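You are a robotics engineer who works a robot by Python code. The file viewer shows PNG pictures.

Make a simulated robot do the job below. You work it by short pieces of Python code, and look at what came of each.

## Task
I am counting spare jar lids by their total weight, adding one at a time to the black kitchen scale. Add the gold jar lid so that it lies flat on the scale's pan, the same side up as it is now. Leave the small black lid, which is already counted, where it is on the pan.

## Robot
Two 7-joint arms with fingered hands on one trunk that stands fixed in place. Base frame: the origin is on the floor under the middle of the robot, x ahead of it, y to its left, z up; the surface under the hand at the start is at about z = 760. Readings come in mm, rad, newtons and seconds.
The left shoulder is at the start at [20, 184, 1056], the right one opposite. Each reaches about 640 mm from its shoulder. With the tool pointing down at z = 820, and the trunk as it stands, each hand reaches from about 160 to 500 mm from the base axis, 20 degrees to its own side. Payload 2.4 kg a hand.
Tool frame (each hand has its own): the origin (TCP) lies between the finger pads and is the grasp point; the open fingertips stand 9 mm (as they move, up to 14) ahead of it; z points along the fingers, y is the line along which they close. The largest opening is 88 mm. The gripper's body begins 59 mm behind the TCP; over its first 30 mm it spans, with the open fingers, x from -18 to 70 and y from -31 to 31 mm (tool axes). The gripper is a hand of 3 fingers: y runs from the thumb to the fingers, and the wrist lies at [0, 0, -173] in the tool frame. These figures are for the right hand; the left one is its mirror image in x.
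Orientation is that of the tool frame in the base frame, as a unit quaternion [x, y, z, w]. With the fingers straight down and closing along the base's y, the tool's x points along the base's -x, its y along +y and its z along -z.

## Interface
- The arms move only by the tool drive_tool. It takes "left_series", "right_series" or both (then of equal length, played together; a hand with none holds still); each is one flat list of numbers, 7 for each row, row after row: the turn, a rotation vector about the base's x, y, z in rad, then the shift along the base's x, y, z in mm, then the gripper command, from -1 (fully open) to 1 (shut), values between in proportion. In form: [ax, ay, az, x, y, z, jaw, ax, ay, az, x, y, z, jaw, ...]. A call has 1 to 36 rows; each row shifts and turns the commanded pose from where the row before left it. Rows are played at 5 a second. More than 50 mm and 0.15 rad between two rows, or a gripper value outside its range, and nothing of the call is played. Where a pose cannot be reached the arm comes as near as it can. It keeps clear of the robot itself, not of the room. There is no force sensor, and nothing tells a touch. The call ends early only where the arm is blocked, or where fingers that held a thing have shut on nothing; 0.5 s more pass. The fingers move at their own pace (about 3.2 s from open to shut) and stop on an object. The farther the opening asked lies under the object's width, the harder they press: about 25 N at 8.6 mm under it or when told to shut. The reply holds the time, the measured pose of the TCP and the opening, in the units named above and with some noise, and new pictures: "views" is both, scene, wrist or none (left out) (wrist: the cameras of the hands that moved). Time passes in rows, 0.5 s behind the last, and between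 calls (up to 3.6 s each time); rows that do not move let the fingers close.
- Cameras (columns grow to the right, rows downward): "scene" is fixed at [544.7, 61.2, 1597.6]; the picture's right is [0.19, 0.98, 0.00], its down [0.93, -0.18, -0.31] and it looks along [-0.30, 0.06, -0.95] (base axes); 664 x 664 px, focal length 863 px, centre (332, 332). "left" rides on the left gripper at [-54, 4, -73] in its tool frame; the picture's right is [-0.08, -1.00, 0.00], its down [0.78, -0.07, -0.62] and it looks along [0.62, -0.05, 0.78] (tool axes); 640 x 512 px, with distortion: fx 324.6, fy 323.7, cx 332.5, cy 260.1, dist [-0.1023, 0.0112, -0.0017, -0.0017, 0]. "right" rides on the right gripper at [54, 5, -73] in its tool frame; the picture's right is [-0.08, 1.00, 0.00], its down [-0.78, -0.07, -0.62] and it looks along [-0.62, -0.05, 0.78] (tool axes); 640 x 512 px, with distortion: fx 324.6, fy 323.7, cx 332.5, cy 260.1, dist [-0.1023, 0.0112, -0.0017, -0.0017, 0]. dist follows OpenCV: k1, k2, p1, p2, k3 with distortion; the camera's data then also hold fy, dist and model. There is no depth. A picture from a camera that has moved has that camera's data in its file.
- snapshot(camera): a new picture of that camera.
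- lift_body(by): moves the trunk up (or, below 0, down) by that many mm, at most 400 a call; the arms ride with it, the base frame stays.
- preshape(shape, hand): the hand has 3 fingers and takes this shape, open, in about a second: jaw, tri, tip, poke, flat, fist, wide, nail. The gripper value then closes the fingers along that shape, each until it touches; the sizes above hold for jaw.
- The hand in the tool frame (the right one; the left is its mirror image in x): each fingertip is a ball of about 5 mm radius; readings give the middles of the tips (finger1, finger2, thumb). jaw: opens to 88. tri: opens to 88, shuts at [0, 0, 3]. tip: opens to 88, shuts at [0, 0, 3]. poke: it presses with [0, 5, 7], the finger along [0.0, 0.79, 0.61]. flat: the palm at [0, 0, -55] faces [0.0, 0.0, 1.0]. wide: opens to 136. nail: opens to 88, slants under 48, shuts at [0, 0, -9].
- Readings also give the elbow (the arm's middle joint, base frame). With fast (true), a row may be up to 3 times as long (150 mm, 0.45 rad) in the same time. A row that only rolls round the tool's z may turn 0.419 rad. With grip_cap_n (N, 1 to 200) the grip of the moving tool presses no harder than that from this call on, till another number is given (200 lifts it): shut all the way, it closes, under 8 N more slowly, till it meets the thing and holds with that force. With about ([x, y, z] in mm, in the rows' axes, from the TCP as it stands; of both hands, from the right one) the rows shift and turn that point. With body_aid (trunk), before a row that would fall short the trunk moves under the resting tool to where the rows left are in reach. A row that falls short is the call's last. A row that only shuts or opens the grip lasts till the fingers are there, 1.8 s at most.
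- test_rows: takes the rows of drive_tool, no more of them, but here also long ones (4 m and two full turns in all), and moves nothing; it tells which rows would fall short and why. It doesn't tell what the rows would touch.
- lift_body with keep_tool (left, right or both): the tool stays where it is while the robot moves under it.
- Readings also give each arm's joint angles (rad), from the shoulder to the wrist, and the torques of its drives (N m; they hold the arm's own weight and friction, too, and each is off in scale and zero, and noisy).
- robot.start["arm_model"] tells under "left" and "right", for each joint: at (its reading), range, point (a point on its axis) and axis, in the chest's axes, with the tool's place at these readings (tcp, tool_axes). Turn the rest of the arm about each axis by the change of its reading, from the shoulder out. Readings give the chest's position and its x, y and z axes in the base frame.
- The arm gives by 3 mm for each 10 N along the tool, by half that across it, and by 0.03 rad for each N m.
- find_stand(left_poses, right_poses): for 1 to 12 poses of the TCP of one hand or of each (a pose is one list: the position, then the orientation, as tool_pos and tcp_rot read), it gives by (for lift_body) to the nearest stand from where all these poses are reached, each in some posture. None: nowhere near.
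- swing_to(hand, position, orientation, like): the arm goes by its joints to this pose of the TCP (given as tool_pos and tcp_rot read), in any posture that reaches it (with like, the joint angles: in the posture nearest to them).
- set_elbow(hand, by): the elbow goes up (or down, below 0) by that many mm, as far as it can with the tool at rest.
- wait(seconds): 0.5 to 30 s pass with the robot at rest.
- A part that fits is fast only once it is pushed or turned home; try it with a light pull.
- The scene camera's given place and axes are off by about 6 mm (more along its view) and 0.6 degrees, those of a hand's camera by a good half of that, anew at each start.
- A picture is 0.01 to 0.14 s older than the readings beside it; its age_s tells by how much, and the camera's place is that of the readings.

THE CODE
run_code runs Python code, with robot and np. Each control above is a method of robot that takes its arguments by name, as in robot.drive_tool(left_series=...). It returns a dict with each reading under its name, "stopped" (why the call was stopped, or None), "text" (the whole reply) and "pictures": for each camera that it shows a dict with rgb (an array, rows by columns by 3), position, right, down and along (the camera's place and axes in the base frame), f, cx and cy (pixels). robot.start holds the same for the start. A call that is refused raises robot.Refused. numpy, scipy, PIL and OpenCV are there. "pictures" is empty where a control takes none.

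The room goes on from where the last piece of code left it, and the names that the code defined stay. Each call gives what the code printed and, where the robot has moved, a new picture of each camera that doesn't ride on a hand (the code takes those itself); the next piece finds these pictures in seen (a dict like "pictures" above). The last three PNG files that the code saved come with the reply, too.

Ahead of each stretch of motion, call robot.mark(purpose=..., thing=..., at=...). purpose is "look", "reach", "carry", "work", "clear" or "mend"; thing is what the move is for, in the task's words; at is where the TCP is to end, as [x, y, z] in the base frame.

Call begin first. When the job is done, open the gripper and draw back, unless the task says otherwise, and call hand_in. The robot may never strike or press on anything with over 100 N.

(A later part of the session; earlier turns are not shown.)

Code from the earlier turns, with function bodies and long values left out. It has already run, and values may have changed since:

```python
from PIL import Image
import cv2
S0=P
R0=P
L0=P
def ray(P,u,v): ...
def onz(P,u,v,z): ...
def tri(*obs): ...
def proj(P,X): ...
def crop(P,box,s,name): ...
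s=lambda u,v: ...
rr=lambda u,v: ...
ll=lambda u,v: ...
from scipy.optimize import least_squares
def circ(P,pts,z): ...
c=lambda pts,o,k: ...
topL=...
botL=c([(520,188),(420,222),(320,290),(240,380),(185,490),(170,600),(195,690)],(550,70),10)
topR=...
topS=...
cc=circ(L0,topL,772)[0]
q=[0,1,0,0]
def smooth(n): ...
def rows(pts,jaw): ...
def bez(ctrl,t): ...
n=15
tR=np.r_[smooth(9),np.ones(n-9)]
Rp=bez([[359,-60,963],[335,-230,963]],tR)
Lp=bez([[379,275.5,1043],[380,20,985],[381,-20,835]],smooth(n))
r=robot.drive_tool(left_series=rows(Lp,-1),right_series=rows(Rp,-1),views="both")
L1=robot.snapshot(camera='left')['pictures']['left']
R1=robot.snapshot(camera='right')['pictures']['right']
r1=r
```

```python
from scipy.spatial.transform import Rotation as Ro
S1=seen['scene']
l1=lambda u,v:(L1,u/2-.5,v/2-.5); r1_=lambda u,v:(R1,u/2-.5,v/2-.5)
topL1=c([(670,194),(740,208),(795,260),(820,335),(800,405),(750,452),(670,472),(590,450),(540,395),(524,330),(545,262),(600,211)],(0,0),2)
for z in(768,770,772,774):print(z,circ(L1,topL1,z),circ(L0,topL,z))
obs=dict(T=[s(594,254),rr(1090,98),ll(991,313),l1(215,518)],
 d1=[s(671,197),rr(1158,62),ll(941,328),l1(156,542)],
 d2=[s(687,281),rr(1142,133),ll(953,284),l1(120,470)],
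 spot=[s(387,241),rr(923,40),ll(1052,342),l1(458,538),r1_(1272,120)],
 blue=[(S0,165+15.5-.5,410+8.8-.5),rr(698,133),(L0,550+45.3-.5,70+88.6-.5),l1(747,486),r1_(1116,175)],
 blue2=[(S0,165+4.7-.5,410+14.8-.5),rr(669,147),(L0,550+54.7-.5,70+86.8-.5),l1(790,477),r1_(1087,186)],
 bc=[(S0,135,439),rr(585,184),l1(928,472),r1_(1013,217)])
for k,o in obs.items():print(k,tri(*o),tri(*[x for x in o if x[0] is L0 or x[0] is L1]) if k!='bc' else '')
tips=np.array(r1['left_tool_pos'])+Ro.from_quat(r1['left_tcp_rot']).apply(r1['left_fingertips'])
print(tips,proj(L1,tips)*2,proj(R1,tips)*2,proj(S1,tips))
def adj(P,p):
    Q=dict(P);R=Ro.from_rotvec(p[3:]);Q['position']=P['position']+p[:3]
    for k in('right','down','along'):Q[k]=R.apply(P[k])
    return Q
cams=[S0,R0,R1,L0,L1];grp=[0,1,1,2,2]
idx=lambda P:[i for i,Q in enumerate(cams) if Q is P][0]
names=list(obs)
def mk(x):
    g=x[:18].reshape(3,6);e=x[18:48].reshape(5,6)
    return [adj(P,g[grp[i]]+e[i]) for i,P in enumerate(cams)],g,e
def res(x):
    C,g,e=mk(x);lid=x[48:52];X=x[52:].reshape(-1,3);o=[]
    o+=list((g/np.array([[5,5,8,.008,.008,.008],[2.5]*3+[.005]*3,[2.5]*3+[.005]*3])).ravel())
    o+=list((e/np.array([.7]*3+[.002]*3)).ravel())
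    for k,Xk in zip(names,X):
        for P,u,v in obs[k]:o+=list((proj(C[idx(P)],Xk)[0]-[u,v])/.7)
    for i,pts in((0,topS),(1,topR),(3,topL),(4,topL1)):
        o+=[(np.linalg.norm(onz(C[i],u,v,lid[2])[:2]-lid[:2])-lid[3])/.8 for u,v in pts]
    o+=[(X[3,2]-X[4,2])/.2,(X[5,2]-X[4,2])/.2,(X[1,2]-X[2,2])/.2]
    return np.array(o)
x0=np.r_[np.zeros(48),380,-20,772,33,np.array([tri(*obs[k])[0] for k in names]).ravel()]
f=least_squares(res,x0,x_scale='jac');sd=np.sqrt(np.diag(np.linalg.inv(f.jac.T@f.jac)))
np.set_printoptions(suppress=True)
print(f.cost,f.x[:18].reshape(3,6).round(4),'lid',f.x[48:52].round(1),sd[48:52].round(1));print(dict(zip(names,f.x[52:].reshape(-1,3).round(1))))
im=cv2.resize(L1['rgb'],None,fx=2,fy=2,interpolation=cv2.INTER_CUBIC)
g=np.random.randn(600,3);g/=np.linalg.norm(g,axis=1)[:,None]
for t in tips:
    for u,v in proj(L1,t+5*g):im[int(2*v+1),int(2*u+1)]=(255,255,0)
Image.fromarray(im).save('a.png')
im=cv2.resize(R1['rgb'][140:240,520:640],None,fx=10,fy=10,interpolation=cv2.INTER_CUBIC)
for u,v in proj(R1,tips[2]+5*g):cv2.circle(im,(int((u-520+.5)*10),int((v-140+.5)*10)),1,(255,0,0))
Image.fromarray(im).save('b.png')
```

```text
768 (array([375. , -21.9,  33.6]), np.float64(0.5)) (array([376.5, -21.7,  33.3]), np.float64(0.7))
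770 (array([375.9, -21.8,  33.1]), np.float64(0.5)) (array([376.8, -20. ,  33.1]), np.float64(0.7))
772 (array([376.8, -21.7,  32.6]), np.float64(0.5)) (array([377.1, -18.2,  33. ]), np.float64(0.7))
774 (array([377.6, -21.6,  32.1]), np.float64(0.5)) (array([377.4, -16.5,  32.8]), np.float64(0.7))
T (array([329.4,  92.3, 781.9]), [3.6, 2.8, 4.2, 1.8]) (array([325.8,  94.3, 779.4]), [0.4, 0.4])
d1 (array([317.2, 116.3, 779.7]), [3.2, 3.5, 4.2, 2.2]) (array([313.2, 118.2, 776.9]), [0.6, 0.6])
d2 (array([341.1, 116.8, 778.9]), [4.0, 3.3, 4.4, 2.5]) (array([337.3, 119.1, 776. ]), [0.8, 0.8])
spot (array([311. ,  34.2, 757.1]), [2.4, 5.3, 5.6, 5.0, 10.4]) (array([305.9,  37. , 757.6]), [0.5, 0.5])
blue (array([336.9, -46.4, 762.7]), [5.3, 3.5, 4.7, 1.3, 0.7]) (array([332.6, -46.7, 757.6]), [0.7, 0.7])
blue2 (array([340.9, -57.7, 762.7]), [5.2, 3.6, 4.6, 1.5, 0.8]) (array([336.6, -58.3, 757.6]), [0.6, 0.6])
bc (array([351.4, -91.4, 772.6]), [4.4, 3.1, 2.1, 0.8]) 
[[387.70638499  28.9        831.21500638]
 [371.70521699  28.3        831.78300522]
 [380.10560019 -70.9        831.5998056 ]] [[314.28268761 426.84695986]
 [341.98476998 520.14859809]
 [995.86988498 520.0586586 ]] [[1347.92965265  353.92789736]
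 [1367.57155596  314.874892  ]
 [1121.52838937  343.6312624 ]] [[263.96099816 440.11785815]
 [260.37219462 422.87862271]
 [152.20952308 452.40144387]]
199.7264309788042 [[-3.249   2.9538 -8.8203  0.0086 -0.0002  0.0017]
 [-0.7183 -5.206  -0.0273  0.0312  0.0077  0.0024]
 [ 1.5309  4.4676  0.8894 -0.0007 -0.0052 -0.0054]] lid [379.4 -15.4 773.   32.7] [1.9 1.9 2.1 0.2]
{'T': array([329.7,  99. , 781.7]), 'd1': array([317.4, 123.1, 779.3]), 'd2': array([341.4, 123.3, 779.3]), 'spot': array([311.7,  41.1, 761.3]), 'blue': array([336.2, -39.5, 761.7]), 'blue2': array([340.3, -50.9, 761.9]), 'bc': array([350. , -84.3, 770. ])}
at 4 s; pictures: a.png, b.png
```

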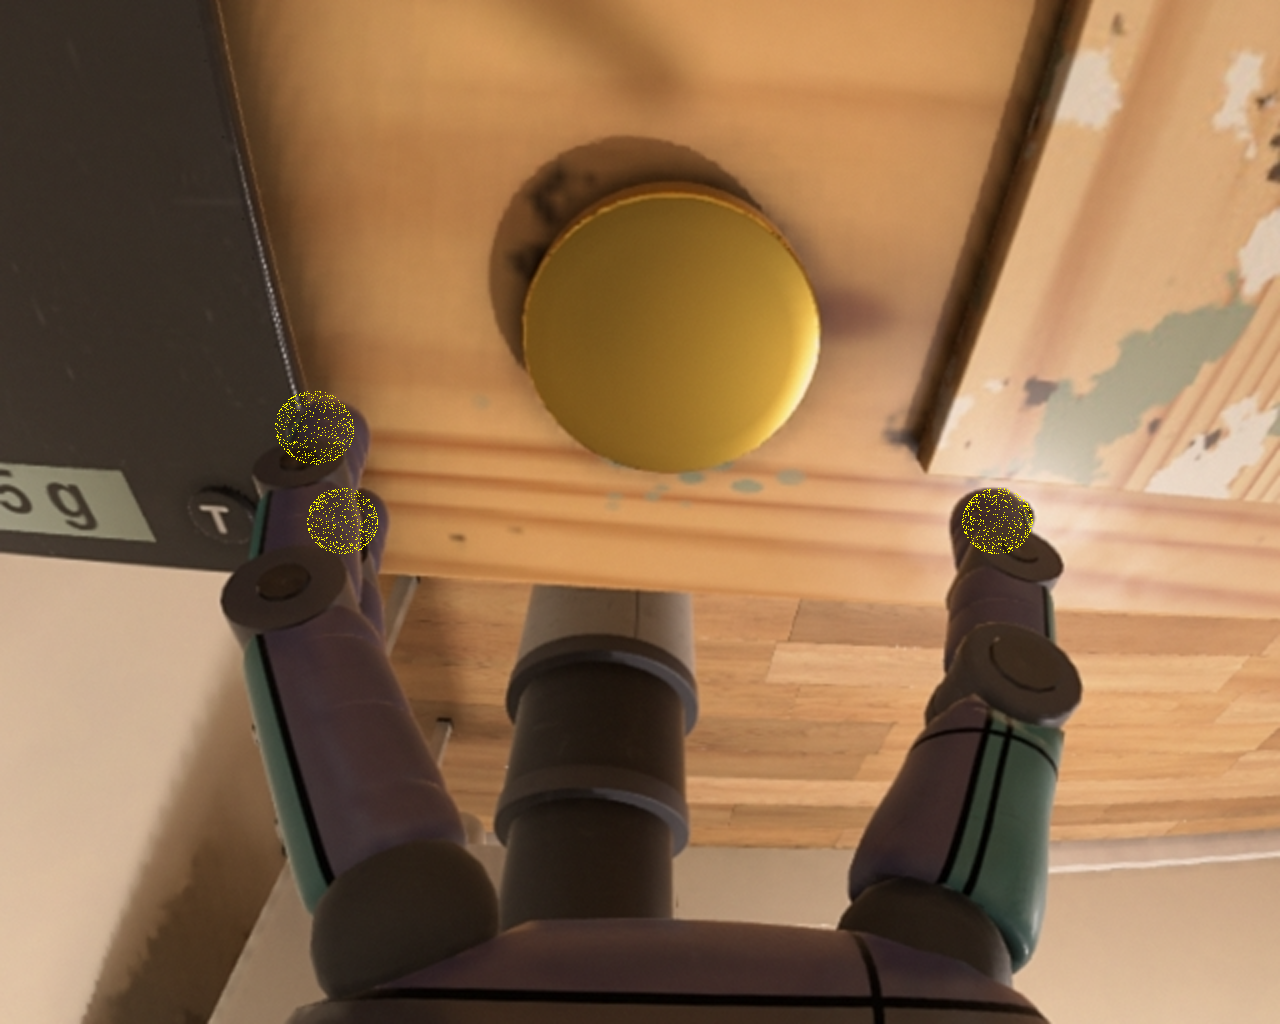

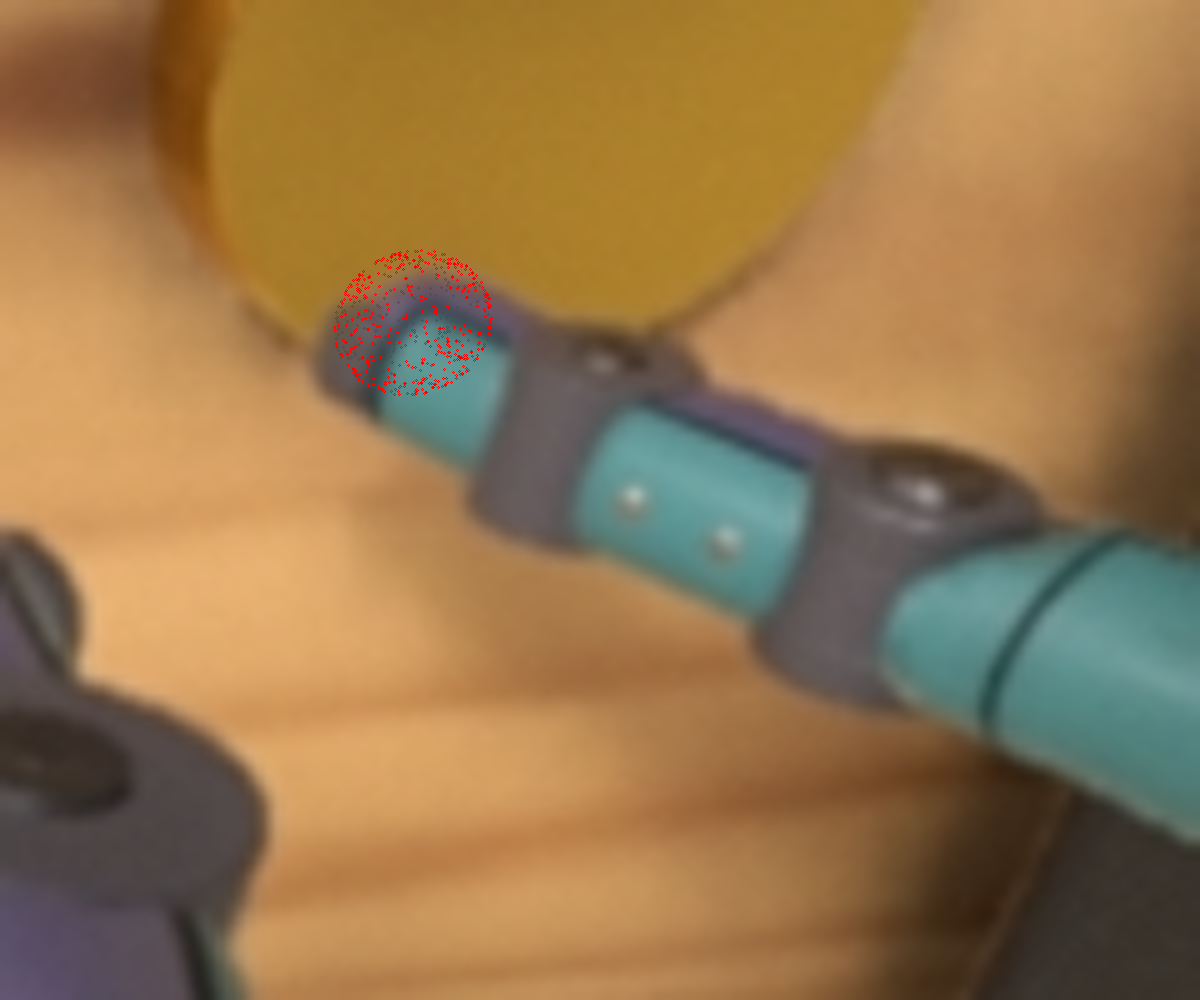

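```python
obs['spot']=obs['spot'][:4]
tipsN=np.array(r1['left_tool_pos'])+Ro.from_quat(r1['left_tcp_rot']).apply([[-8,49,3],[8,49,3],[0,-50,3]])
def res2(x):
    C,g,e=mk(x)
    a=(proj(C[4],tipsN)-(np.array([[331,437],[354,521],[985,521]])/2-.5)).ravel()/3
    b=(proj(C[2],tipsN[2])[0]-[520+39.8-.5,140+34.5-.5])/1.5
    return np.r_[res(x),a,b]
f=least_squares(res2,x0,x_scale='jac');sd=np.sqrt(np.diag(np.linalg.inv(f.jac.T@f.jac)))
print(f.cost,f.x[:18].reshape(3,6).round(4),'lid',f.x[48:52].round(1),sd[48:52].round(1));print(dict(zip(names,f.x[52:].reshape(-1,3).round(1))))
C,G,E=mk(f.x)
for p in [(487,240),(600,930),(1075,150),(1226,820),(540,183),(1000,104),(680,980),(1170,888)]:print(p,onz(C[0],*s(*p)[1:],779).round())
print('black',tri((C[0],*s(1062,699)[1:]),(C[1],*rr(1215,436)[1:])))
for j in(-1,-.75,-.5,-.25,0):print(robot.test_rows(left_series=[0,0,0,0,0,-10,j])['text'])
```

```text
17.931932534298763 [[-1.9395  1.6699 -2.5936  0.005   0.0007  0.0048]
 [-2.9885 -0.9713  2.475  -0.0018  0.0032 -0.004 ]
 [ 2.0926  0.3137  1.9877 -0.0023 -0.0014 -0.0019]] lid [379.  -20.9 773.1  33. ] [0.7 0.6 1.  0.2]
{'T': array([328.7,  93.9, 782.1]), 'd1': array([316.4, 118. , 779.6]), 'd2': array([340.5, 118.3, 779.5]), 'spot': array([309.5,  37. , 761.5]), 'blue': array([335.6, -46.1, 761.6]), 'blue2': array([339.6, -57.5, 761.6]), 'bc': array([349.3, -91.2, 769.2])}
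(487, 240) [319.  65. 779.]
(600, 930) [507.  63. 779.]
(1075, 150) [323. 233. 779.]
(1226, 820) [510. 230. 779.]
(540, 183) [305.  83. 779.]
(1000, 104) [306. 215. 779.]
(680, 980) [523.  81. 779.]
(1170, 888) [524. 212. 779.]
black (array([471.8, 193.7, 789.1]), [0.6, 0.6])
every row is in reach
left fingertips at the last pose, as now bent (base frame): [[389.0, 29.0, 822.0], [373.0, 29.0, 822.0], [381.0, -70.0, 822.0]]
every row is in reach
left fingertips at the last pose, as now bent (base frame): [[389.0, 29.0, 822.0], [373.0, 29.0, 822.0], [381.0, -70.0, 822.0]]
every row is in reach
left fingertips at the last pose, as now bent (base frame): [[389.0, 29.0, 822.0], [373.0, 29.0, 822.0], [381.0, -70.0, 822.0]]
every row is in reach
left fingertips at the last pose, as now bent (base frame): [[389.0, 29.0, 822.0], [373.0, 29.0, 822.0], [381.0, -70.0, 822.0]]
every row is in reach
left fingertips at the last pose, as now bent (base frame): [[389.0, 29.0, 822.0], [373.0, 29.0, 822.0], [381.0, -70.0, 822.0]]
at 4 s; pictures: scene
```

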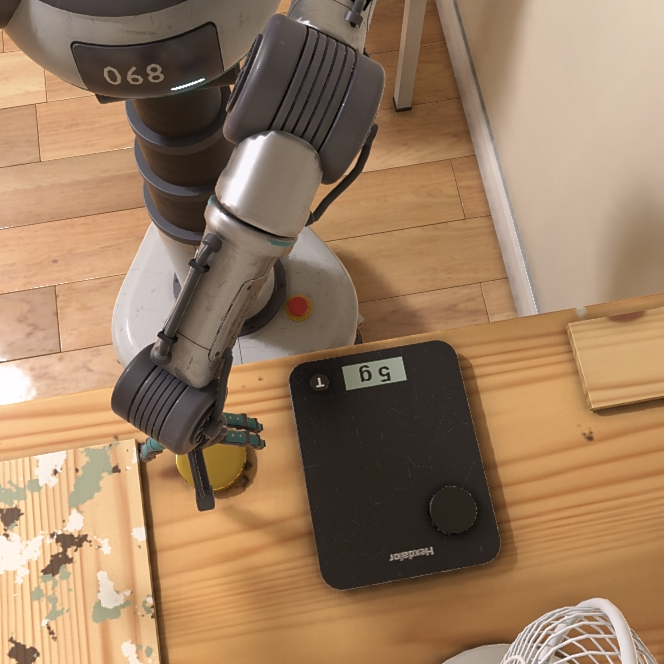

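```python
robot.mark(purpose="reach",thing="gold jar lid",at=[379,-20.5,774.5])
p=bez([[0,0,0],[-1.8,-.3,-60]],smooth(7))
r=robot.drive_tool(left_series=rows(p,[-1,-.9,-.8,-.8,-.8,-.8,-.8]),views="wrist",grip_cap_n=8)
print(r['text'],r['stopped'])
def look():
    L=robot.snapshot(camera='left')['pictures']['left'];R=robot.snapshot(camera='right')['pictures']['right']
    Image.fromarray(L['rgb']).resize((1280,1024),Image.LANCZOS).save('a.png')
    crop(R,(480,60,640,240),6,'b.png');return L,R
L2,R2=look();r2=r
```

```text
time_s: 5.3
left_tool_pos: [378.0, -20.9, 774.5]
left_tcp_rot: [0.0, 1.0, 0.0, 0.001]
left_grip_width: 78.2
left_shape: jaw
left_fingertips: [[-7.9, 44.9, 3.2], [8.0, 45.3, 2.8], [0.0, -45.0, 3.2]]
left_joint angles: [1.775, -0.311, 0.483, 1.028, -0.567, -0.84, 2.375]
left_joint torques: [6.05, 0.65, 1.17, -1.08, -0.13, 0.05, -0.05]
left_elbow: [240.5, 96.8, 1077.5]
right_tool_pos: [335.3, -229.9, 963.5]
right_tcp_rot: [0.0, 1.0, 0.001, 0.0]
right_grip_width: 88.1
right_shape: jaw
right_fingertips: [[7.4, 48.2, 4.5], [-8.9, 49.1, 4.8], [0.1, -50.0, 3.5]]
right_joint angles: [2.642, 0.499, 0.271, 1.792, -0.668, -1.035, -1.171]
right_joint torques: [4.85, -1.34, 1.75, -1.56, 0.08, -0.03, 0.0]
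right_elbow: [144.5, -292.4, 1233.1]
left joints allow a turn about the tool's z of: [5.585, -0.698]
trunk travel left (down, up): [-269.0, 561.0]
chest position: [-0.1, 0.7, 1055.7]
chest axes: [[1.0, 0.0, -0.0003], [0.0, 1.0, 0.0001], [0.0003, -0.0001, 1.0]] None
at 5 s; pictures: scene, a.png, b.png
```

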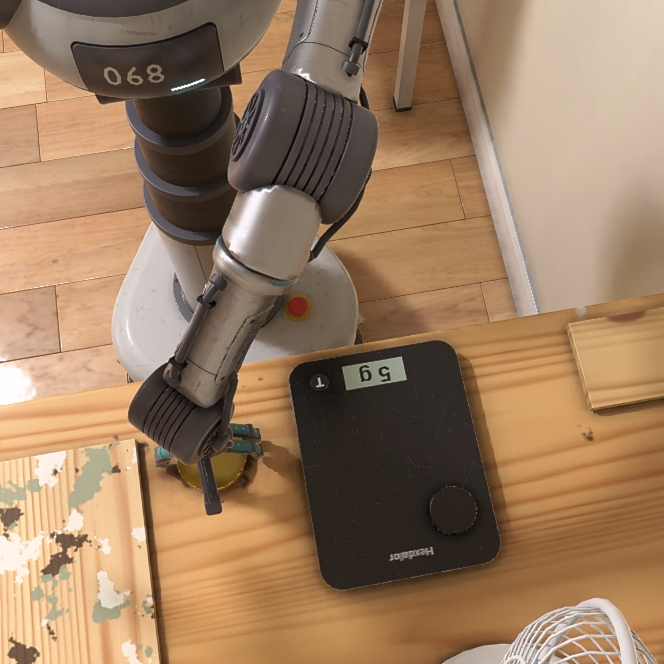

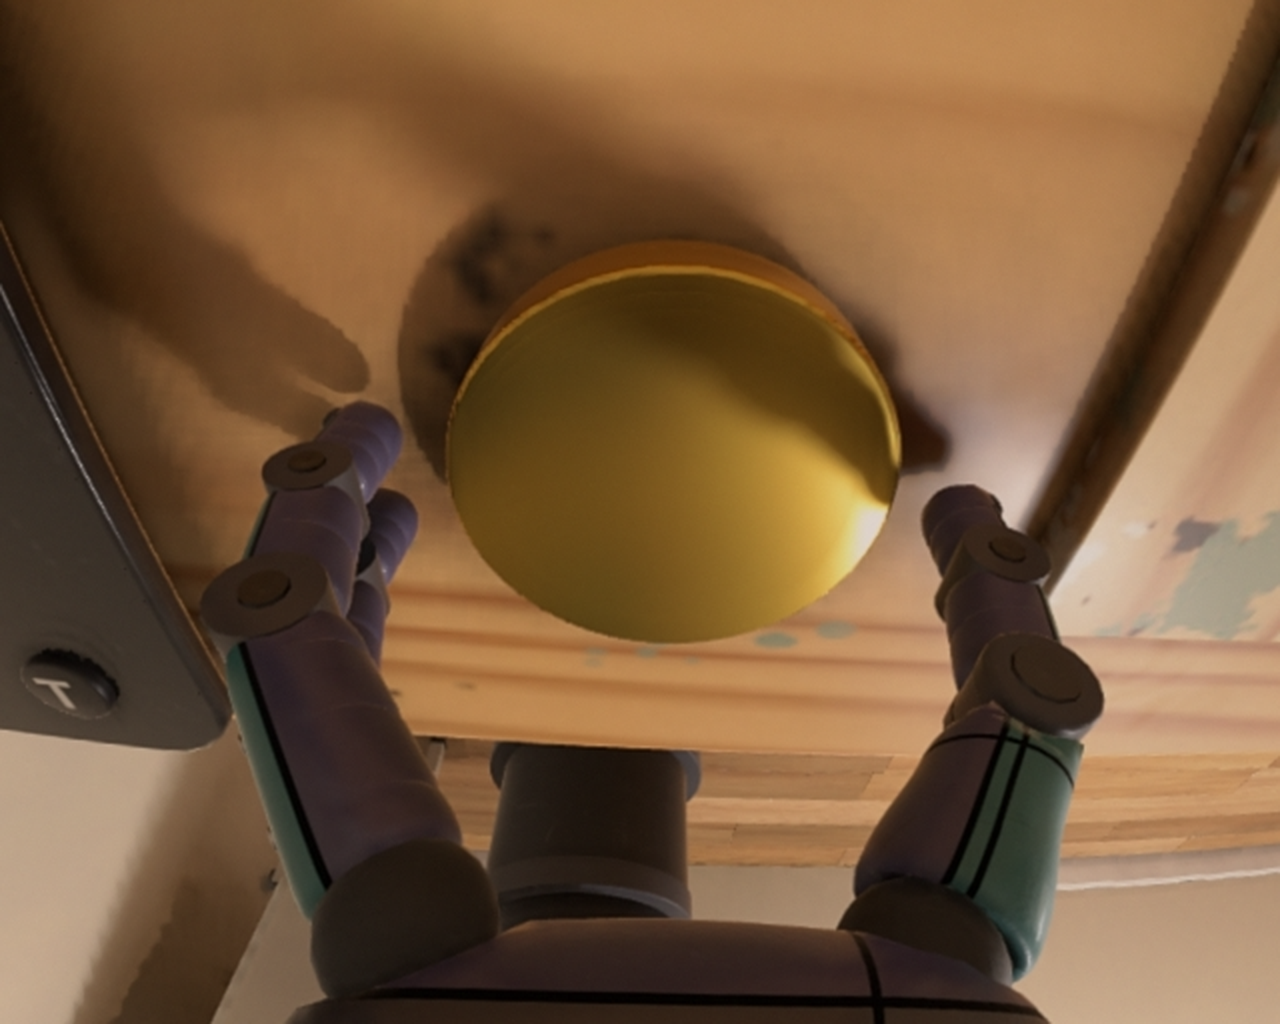

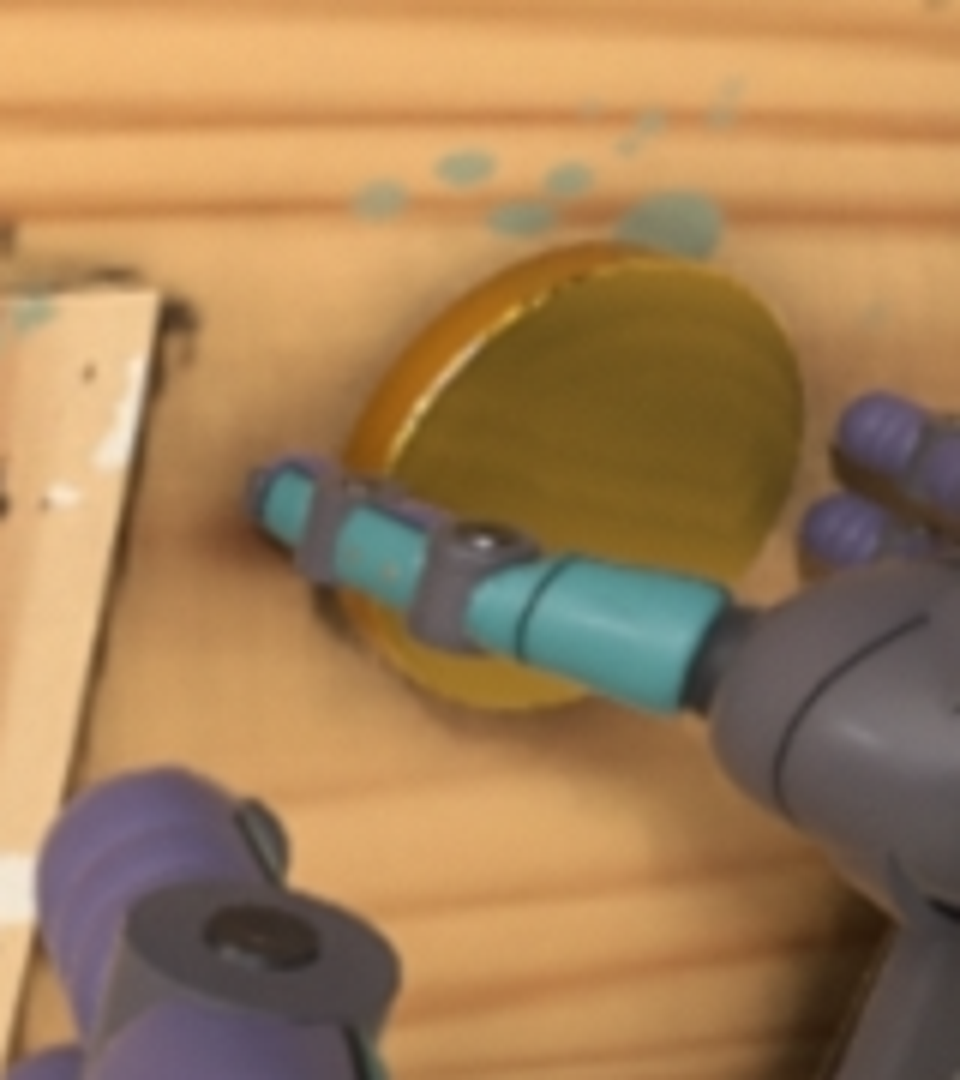

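```python
topL2=c([(670,266),(760,280),(840,328),(888,395),(900,460),(880,535),(800,611),(670,642),(550,613),(475,545),(447,460),(470,375),(520,318),(590,280)],(0,0),2)
A=adj(L2,G[2])
for z in(771,772,773,774):print(z,circ(A,topL2,z))
print(tri((A,775/2-.5,640/2-.5),(C[4],*l1(747,486)[1:]),(C[3],*obs['blue'][2][1:])),tri((A,775/2-.5,640/2-.5),(C[4],*l1(747,486)[1:])))
print(L2['position'],L1['position'])
```

```text
771 (array([377.9, -21.3,  33.7]), np.float64(0.2))
772 (array([378.6, -21.2,  33.3]), np.float64(0.2))
773 (array([379.3, -21.1,  32.8]), np.float64(0.2))
774 (array([380.1, -21. ,  32.4]), np.float64(0.2))
(array([335.7, -46. , 761.6]), [0.1, 0.1, 0.1]) (array([335.4, -46. , 761.2]), [0.0, 0.0])
[432.9 -15.5 847.9] [435.5 -15.6 907. ]
at 5 s; pictures: none, as the robot has not moved
```

```python
robot.mark(purpose="reach",thing="gold jar lid",at=[379,-21,771.3])
r=robot.drive_tool(left_series=[0,0,0,.6,-.2,-3.2,-.8]+[0,0,0,0,0,0,1],grip_cap_n=8)
print(r['text'],r['stopped'])
L3,R3=look();r3=r
```

```text
time_s: 7.0
left_tool_pos: [379.6, -19.4, 771.7]
left_tcp_rot: [0.0, 1.0, 0.0, 0.001]
left_grip_width: 60.4
left_shape: jaw
left_fingertips: [[-7.8, 35.1, 3.6], [7.5, 34.2, 4.4], [-0.3, -37.9, 2.8]]
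left_joint angles: [1.763, -0.314, 0.48, 1.014, -0.567, -0.841, 2.372]
left_joint torques: [5.95, 1.01, 1.17, -1.2, -0.15, 0.03, -0.04]
left_elbow: [242.8, 99.2, 1074.9]
right_tool_pos: [335.3, -229.9, 963.5]
right_tcp_rot: [0.0, 1.0, 0.001, 0.0]
right_grip_width: 88.1
right_shape: jaw
right_fingertips: [[7.4, 48.2, 4.5], [-8.9, 49.1, 4.8], [0.1, -50.0, 3.5]]
right_joint angles: [2.642, 0.499, 0.271, 1.792, -0.668, -1.035, -1.171]
right_joint torques: [4.86, -1.2, 1.83, -1.61, 0.08, -0.05, -0.01]
right_elbow: [144.5, -292.4, 1233.1]
left joints allow a turn about the tool's z of: [5.585, -0.698]
trunk travel left (down, up): [-269.0, 561.0]
chest position: [-0.1, 0.7, 1055.7]
chest axes: [[1.0, 0.0, -0.0003], [0.0, 1.0, 0.0001], [0.0003, -0.0001, 1.0]] None
at 7 s; pictures: scene, a.png, b.png
```

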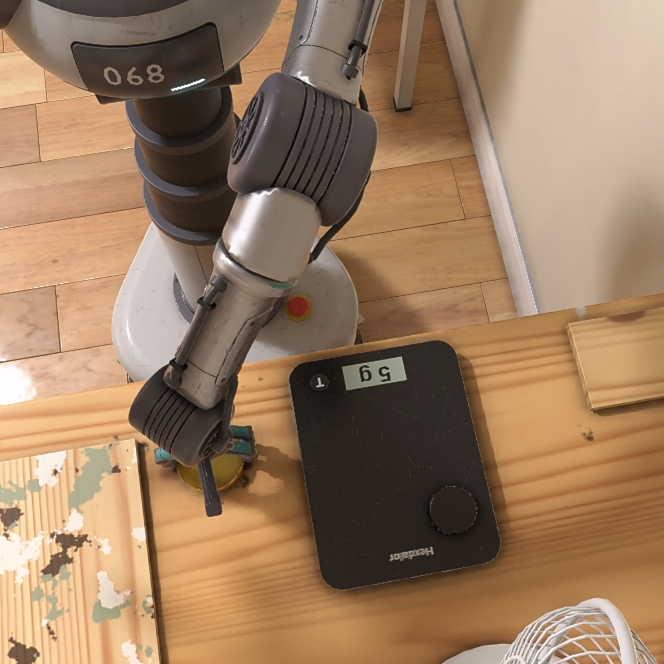

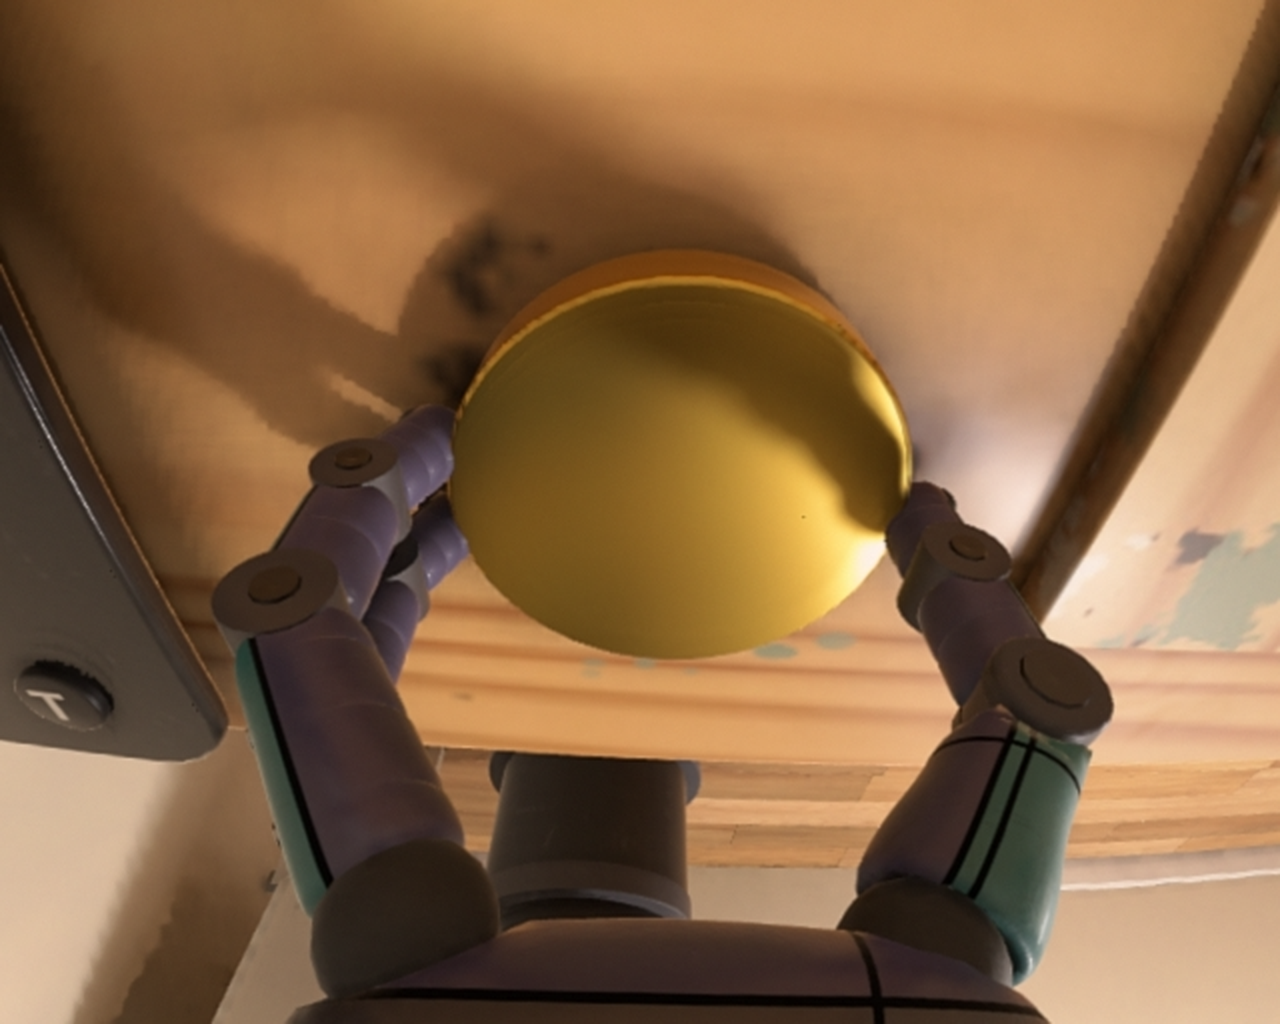

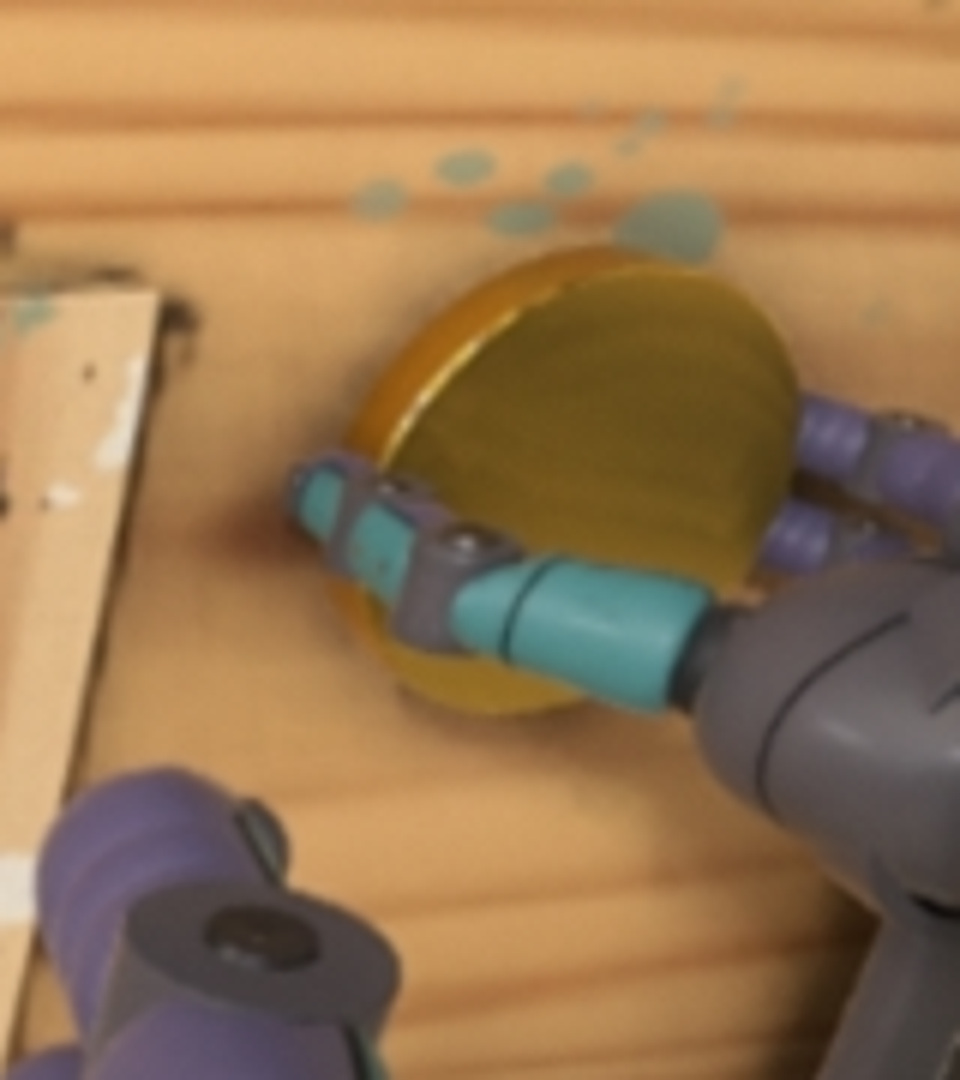

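```python
robot.mark(purpose="carry",thing="gold jar lid",at=[412,131,790])
p=bez([[0,0,0],[0,0,75],[33,151,75],[33,151,32]],smooth(15))
print(p.round())
r=robot.drive_tool(left_series=rows(p,1))
print(r['text'],r['stopped'])
L4,R4=look();r4=r
```

```text
[[  0.   0.   0.]
 [  0.   0.   3.]
 [  0.   1.  10.]
 [  1.   5.  21.]
 [  3.  12.  33.]
 [  6.  25.  44.]
 [  9.  43.  53.]
 [ 14.  64.  59.]
 [ 19.  87.  61.]
 [ 24. 108.  60.]
 [ 27. 126.  56.]
 [ 30. 139.  50.]
 [ 32. 146.  44.]
 [ 33. 150.  38.]
 [ 33. 151.  34.]
 [ 33. 151.  32.]]
time_s: 10.5
left_tool_pos: [412.8, 131.4, 804.5]
left_tcp_rot: [0.0, 1.0, 0.0, 0.001]
left_grip_width: 59.4
left_shape: jaw
left_fingertips: [[-8.1, 34.5, 4.0], [7.5, 34.2, 4.4], [-0.3, -37.9, 2.8]]
left_joint angles: [1.927, 0.117, 0.415, 1.258, -0.614, -0.803, 2.072]
left_joint torques: [6.0, -0.05, 1.46, -1.12, -0.08, -0.09, -0.08]
left_elbow: [252.1, 202.2, 1113.6]
right_tool_pos: [335.3, -229.8, 963.5]
right_tcp_rot: [0.0, 1.0, 0.001, 0.0]
right_grip_width: 88.1
right_shape: jaw
right_fingertips: [[7.4, 48.2, 4.5], [-8.9, 49.1, 4.8], [0.1, -50.0, 3.5]]
right_joint angles: [2.646, 0.499, 0.272, 1.791, -0.667, -1.038, -1.173]
right_joint torques: [4.93, -1.35, 1.88, -1.46, 0.04, -0.03, 0.0]
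right_elbow: [144.4, -292.7, 1231.8]
left joints allow a turn about the tool's z of: [5.236, -1.745]
trunk travel left (down, up): [-269.0, 561.0]
chest position: [0.2, -0.6, 1054.1]
chest axes: [[1.0, 0.0, -0.0003], [0.0, 1.0, 0.0], [0.0003, 0.0, 1.0]] None
at 10 s; pictures: scene, a.png, b.png
```

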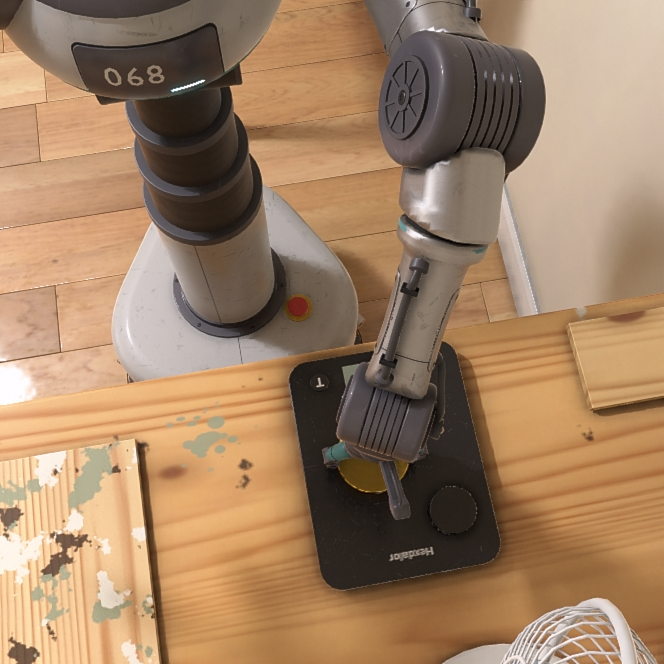

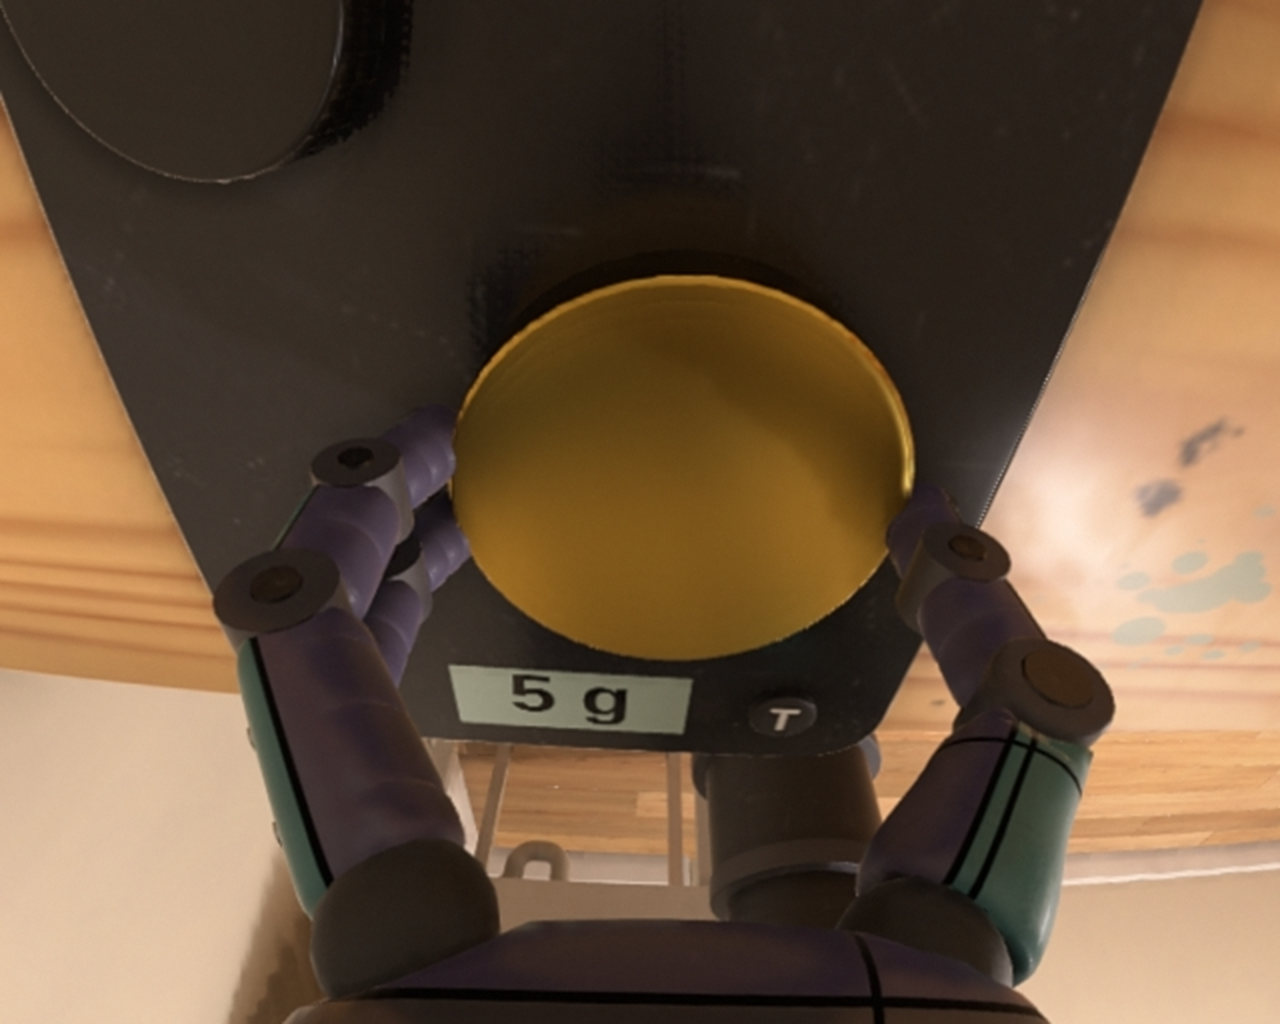

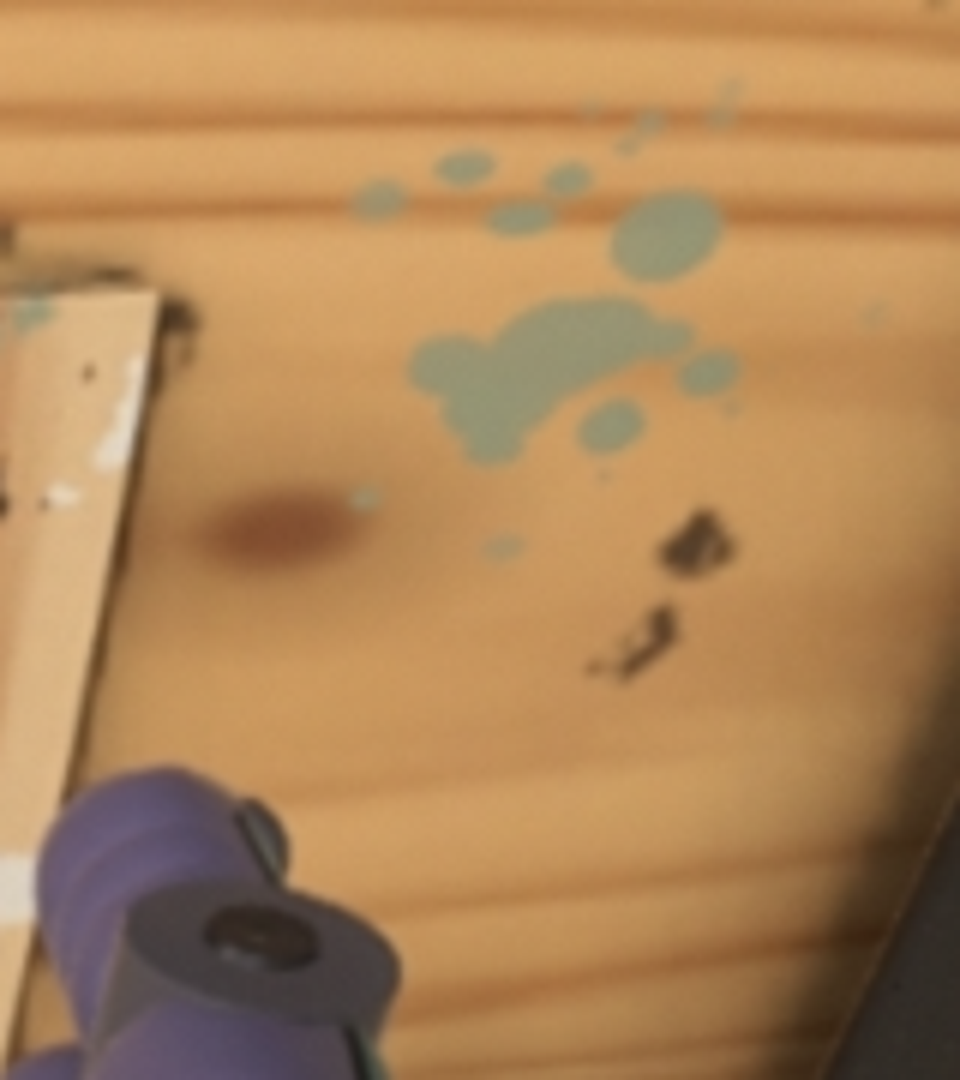

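```python
A=adj(L4,G[2])
print(tri((A,685/2-.5,734/2-.5),(C[4],*l1(156,542)[1:])),tri((A,693/2-.5,679/2-.5),(C[4],*l1(120,470)[1:])),tri((A,938/2-.5,702/2-.5),(C[4],*l1(458,538)[1:])),L4['position'],L3['position'])
robot.mark(purpose="carry",thing="gold jar lid",at=[412,131,789.5])
p=bez([[0,0,0],[0,0,-14.3]],smooth(4))
r=robot.drive_tool(left_series=rows(p,1))
print(r['text'],r['stopped'])
L5,R5=look();r5=r
```

```text
(array([315.5, 118.8, 778.6]), [0.2, 0.2]) (array([339.7, 119.2, 778.4]), [0.0, 0.0]) (array([307.7,  37.8, 759.2]), [0.0, 0.0]) [464.8 136.5 875.8] [433.8 -15.8 844.6]
time_s: 11.6
left_tool_pos: [411.2, 131.4, 789.1]
left_tcp_rot: [0.0, 1.0, 0.0, 0.001]
left_grip_width: 59.4
left_shape: jaw
left_fingertips: [[-8.1, 34.5, 4.0], [7.5, 34.2, 4.4], [-0.3, -37.9, 2.8]]
left_joint angles: [1.88, 0.105, 0.407, 1.23, -0.614, -0.778, 2.068]
left_joint torques: [6.58, 0.42, 1.1, -0.62, -0.17, 0.08, -0.03]
left_elbow: [254.1, 199.3, 1103.7]
right_tool_pos: [335.3, -229.9, 963.5]
right_tcp_rot: [0.0, 1.0, 0.001, 0.0]
right_grip_width: 88.1
right_shape: jaw
right_fingertips: [[7.4, 48.2, 4.5], [-8.9, 49.1, 4.8], [0.1, -50.0, 3.5]]
right_joint angles: [2.646, 0.499, 0.272, 1.791, -0.667, -1.038, -1.173]
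right_joint torques: [4.88, -1.3, 1.58, -1.63, 0.07, -0.02, 0.01]
right_elbow: [144.4, -292.7, 1231.8]
left joints allow a turn about the tool's z of: [5.236, -1.745]
trunk travel left (down, up): [-269.0, 561.0]
chest position: [0.2, -0.7, 1054.1]
chest axes: [[1.0, 0.0, -0.0003], [0.0, 1.0, 0.0001], [0.0003, -0.0001, 1.0]] None
at 12 s; pictures: scene, a.png, b.png
```

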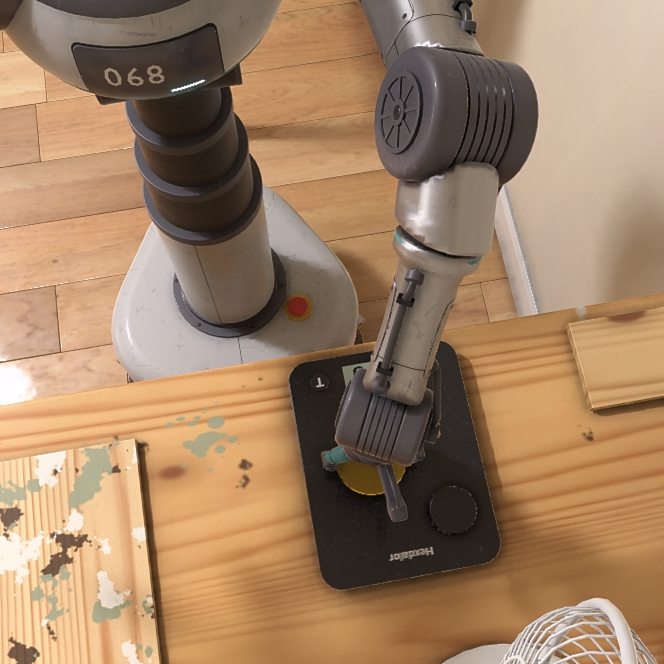

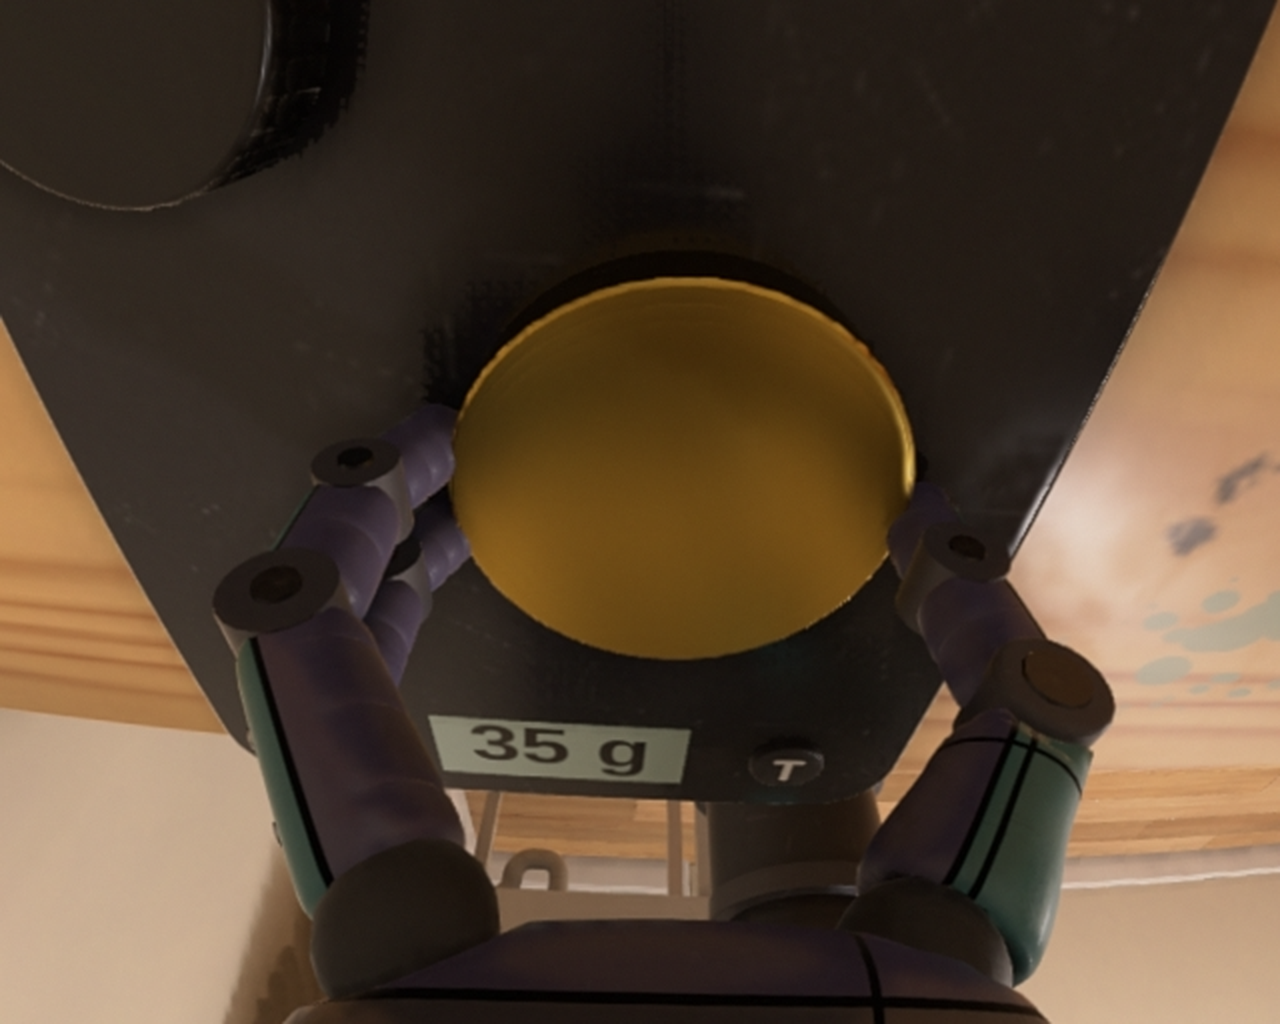

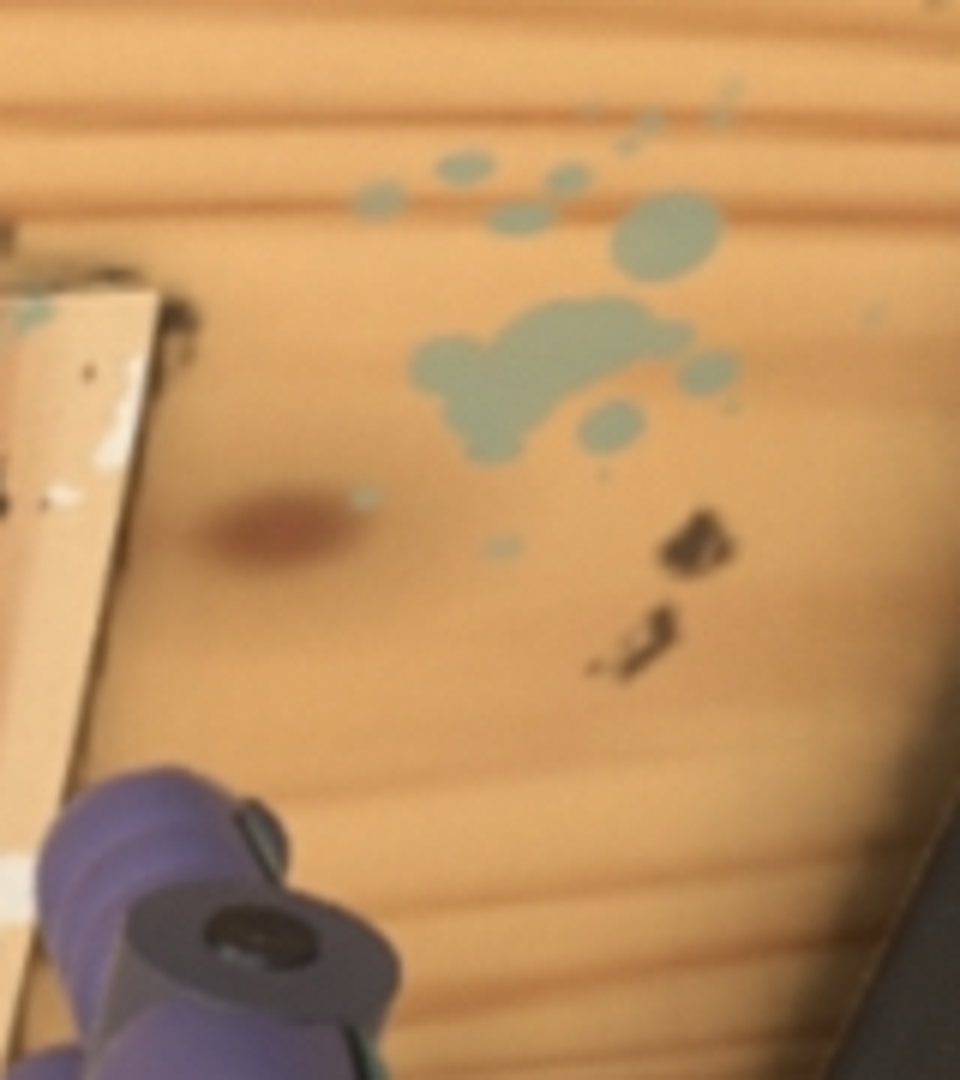

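```python
robot.mark(purpose="clear",thing="gold jar lid",at=[362,231,930])
p=bez([[0,0,0],[0,0,60],[0,0,120],[-50,100,140]],smooth(11))
r=robot.drive_tool(left_series=[0,0,0,0,0,0,-1]+rows(p,-1))
print(r['text'],r['stopped'])
L6=robot.snapshot(camera='left')['pictures']['left'];S6=robot.snapshot(camera='scene')['pictures']['scene']
Image.fromarray(L6['rgb']).resize((1280,1024),Image.LANCZOS).save('a.png')
Image.fromarray(S6['rgb']).crop((150,310,530,620)).resize((1330,1085),Image.LANCZOS).save('b.png')
```

```text
time_s: 15.4
left_tool_pos: [364.5, 232.8, 930.8]
left_tcp_rot: [0.0, 1.0, 0.0, 0.001]
left_grip_width: 87.7
left_shape: jaw
left_fingertips: [[-8.5, 49.7, 4.4], [7.8, 49.2, 4.2], [0.0, -50.5, 2.4]]
left_joint angles: [2.464, 0.48, 0.298, 1.656, -0.684, -0.988, 1.936]
left_joint torques: [4.9, -1.93, 1.95, -1.44, -0.12, -0.07, -0.03]
left_elbow: [176.6, 287.2, 1209.2]
right_tool_pos: [335.2, -229.8, 963.5]
right_tcp_rot: [0.0, 1.0, 0.001, 0.0]
right_grip_width: 88.1
right_shape: jaw
right_fingertips: [[7.4, 48.2, 4.5], [-8.9, 49.1, 4.8], [0.1, -50.0, 3.5]]
right_joint angles: [2.644, 0.499, 0.272, 1.791, -0.668, -1.038, -1.173]
right_joint torques: [5.03, -1.37, 1.75, -1.6, 0.09, -0.01, 0.02]
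right_elbow: [144.4, -292.7, 1231.8]
left joints allow a turn about the tool's z of: [5.236, -2.094]
trunk travel left (down, up): [-269.0, 561.0]
chest position: [0.2, -0.6, 1054.4]
chest axes: [[1.0, 0.0, -0.0003], [0.0, 1.0, 0.0], [0.0003, 0.0, 1.0]] None
at 15 s; pictures: scene, a.png, b.png
```

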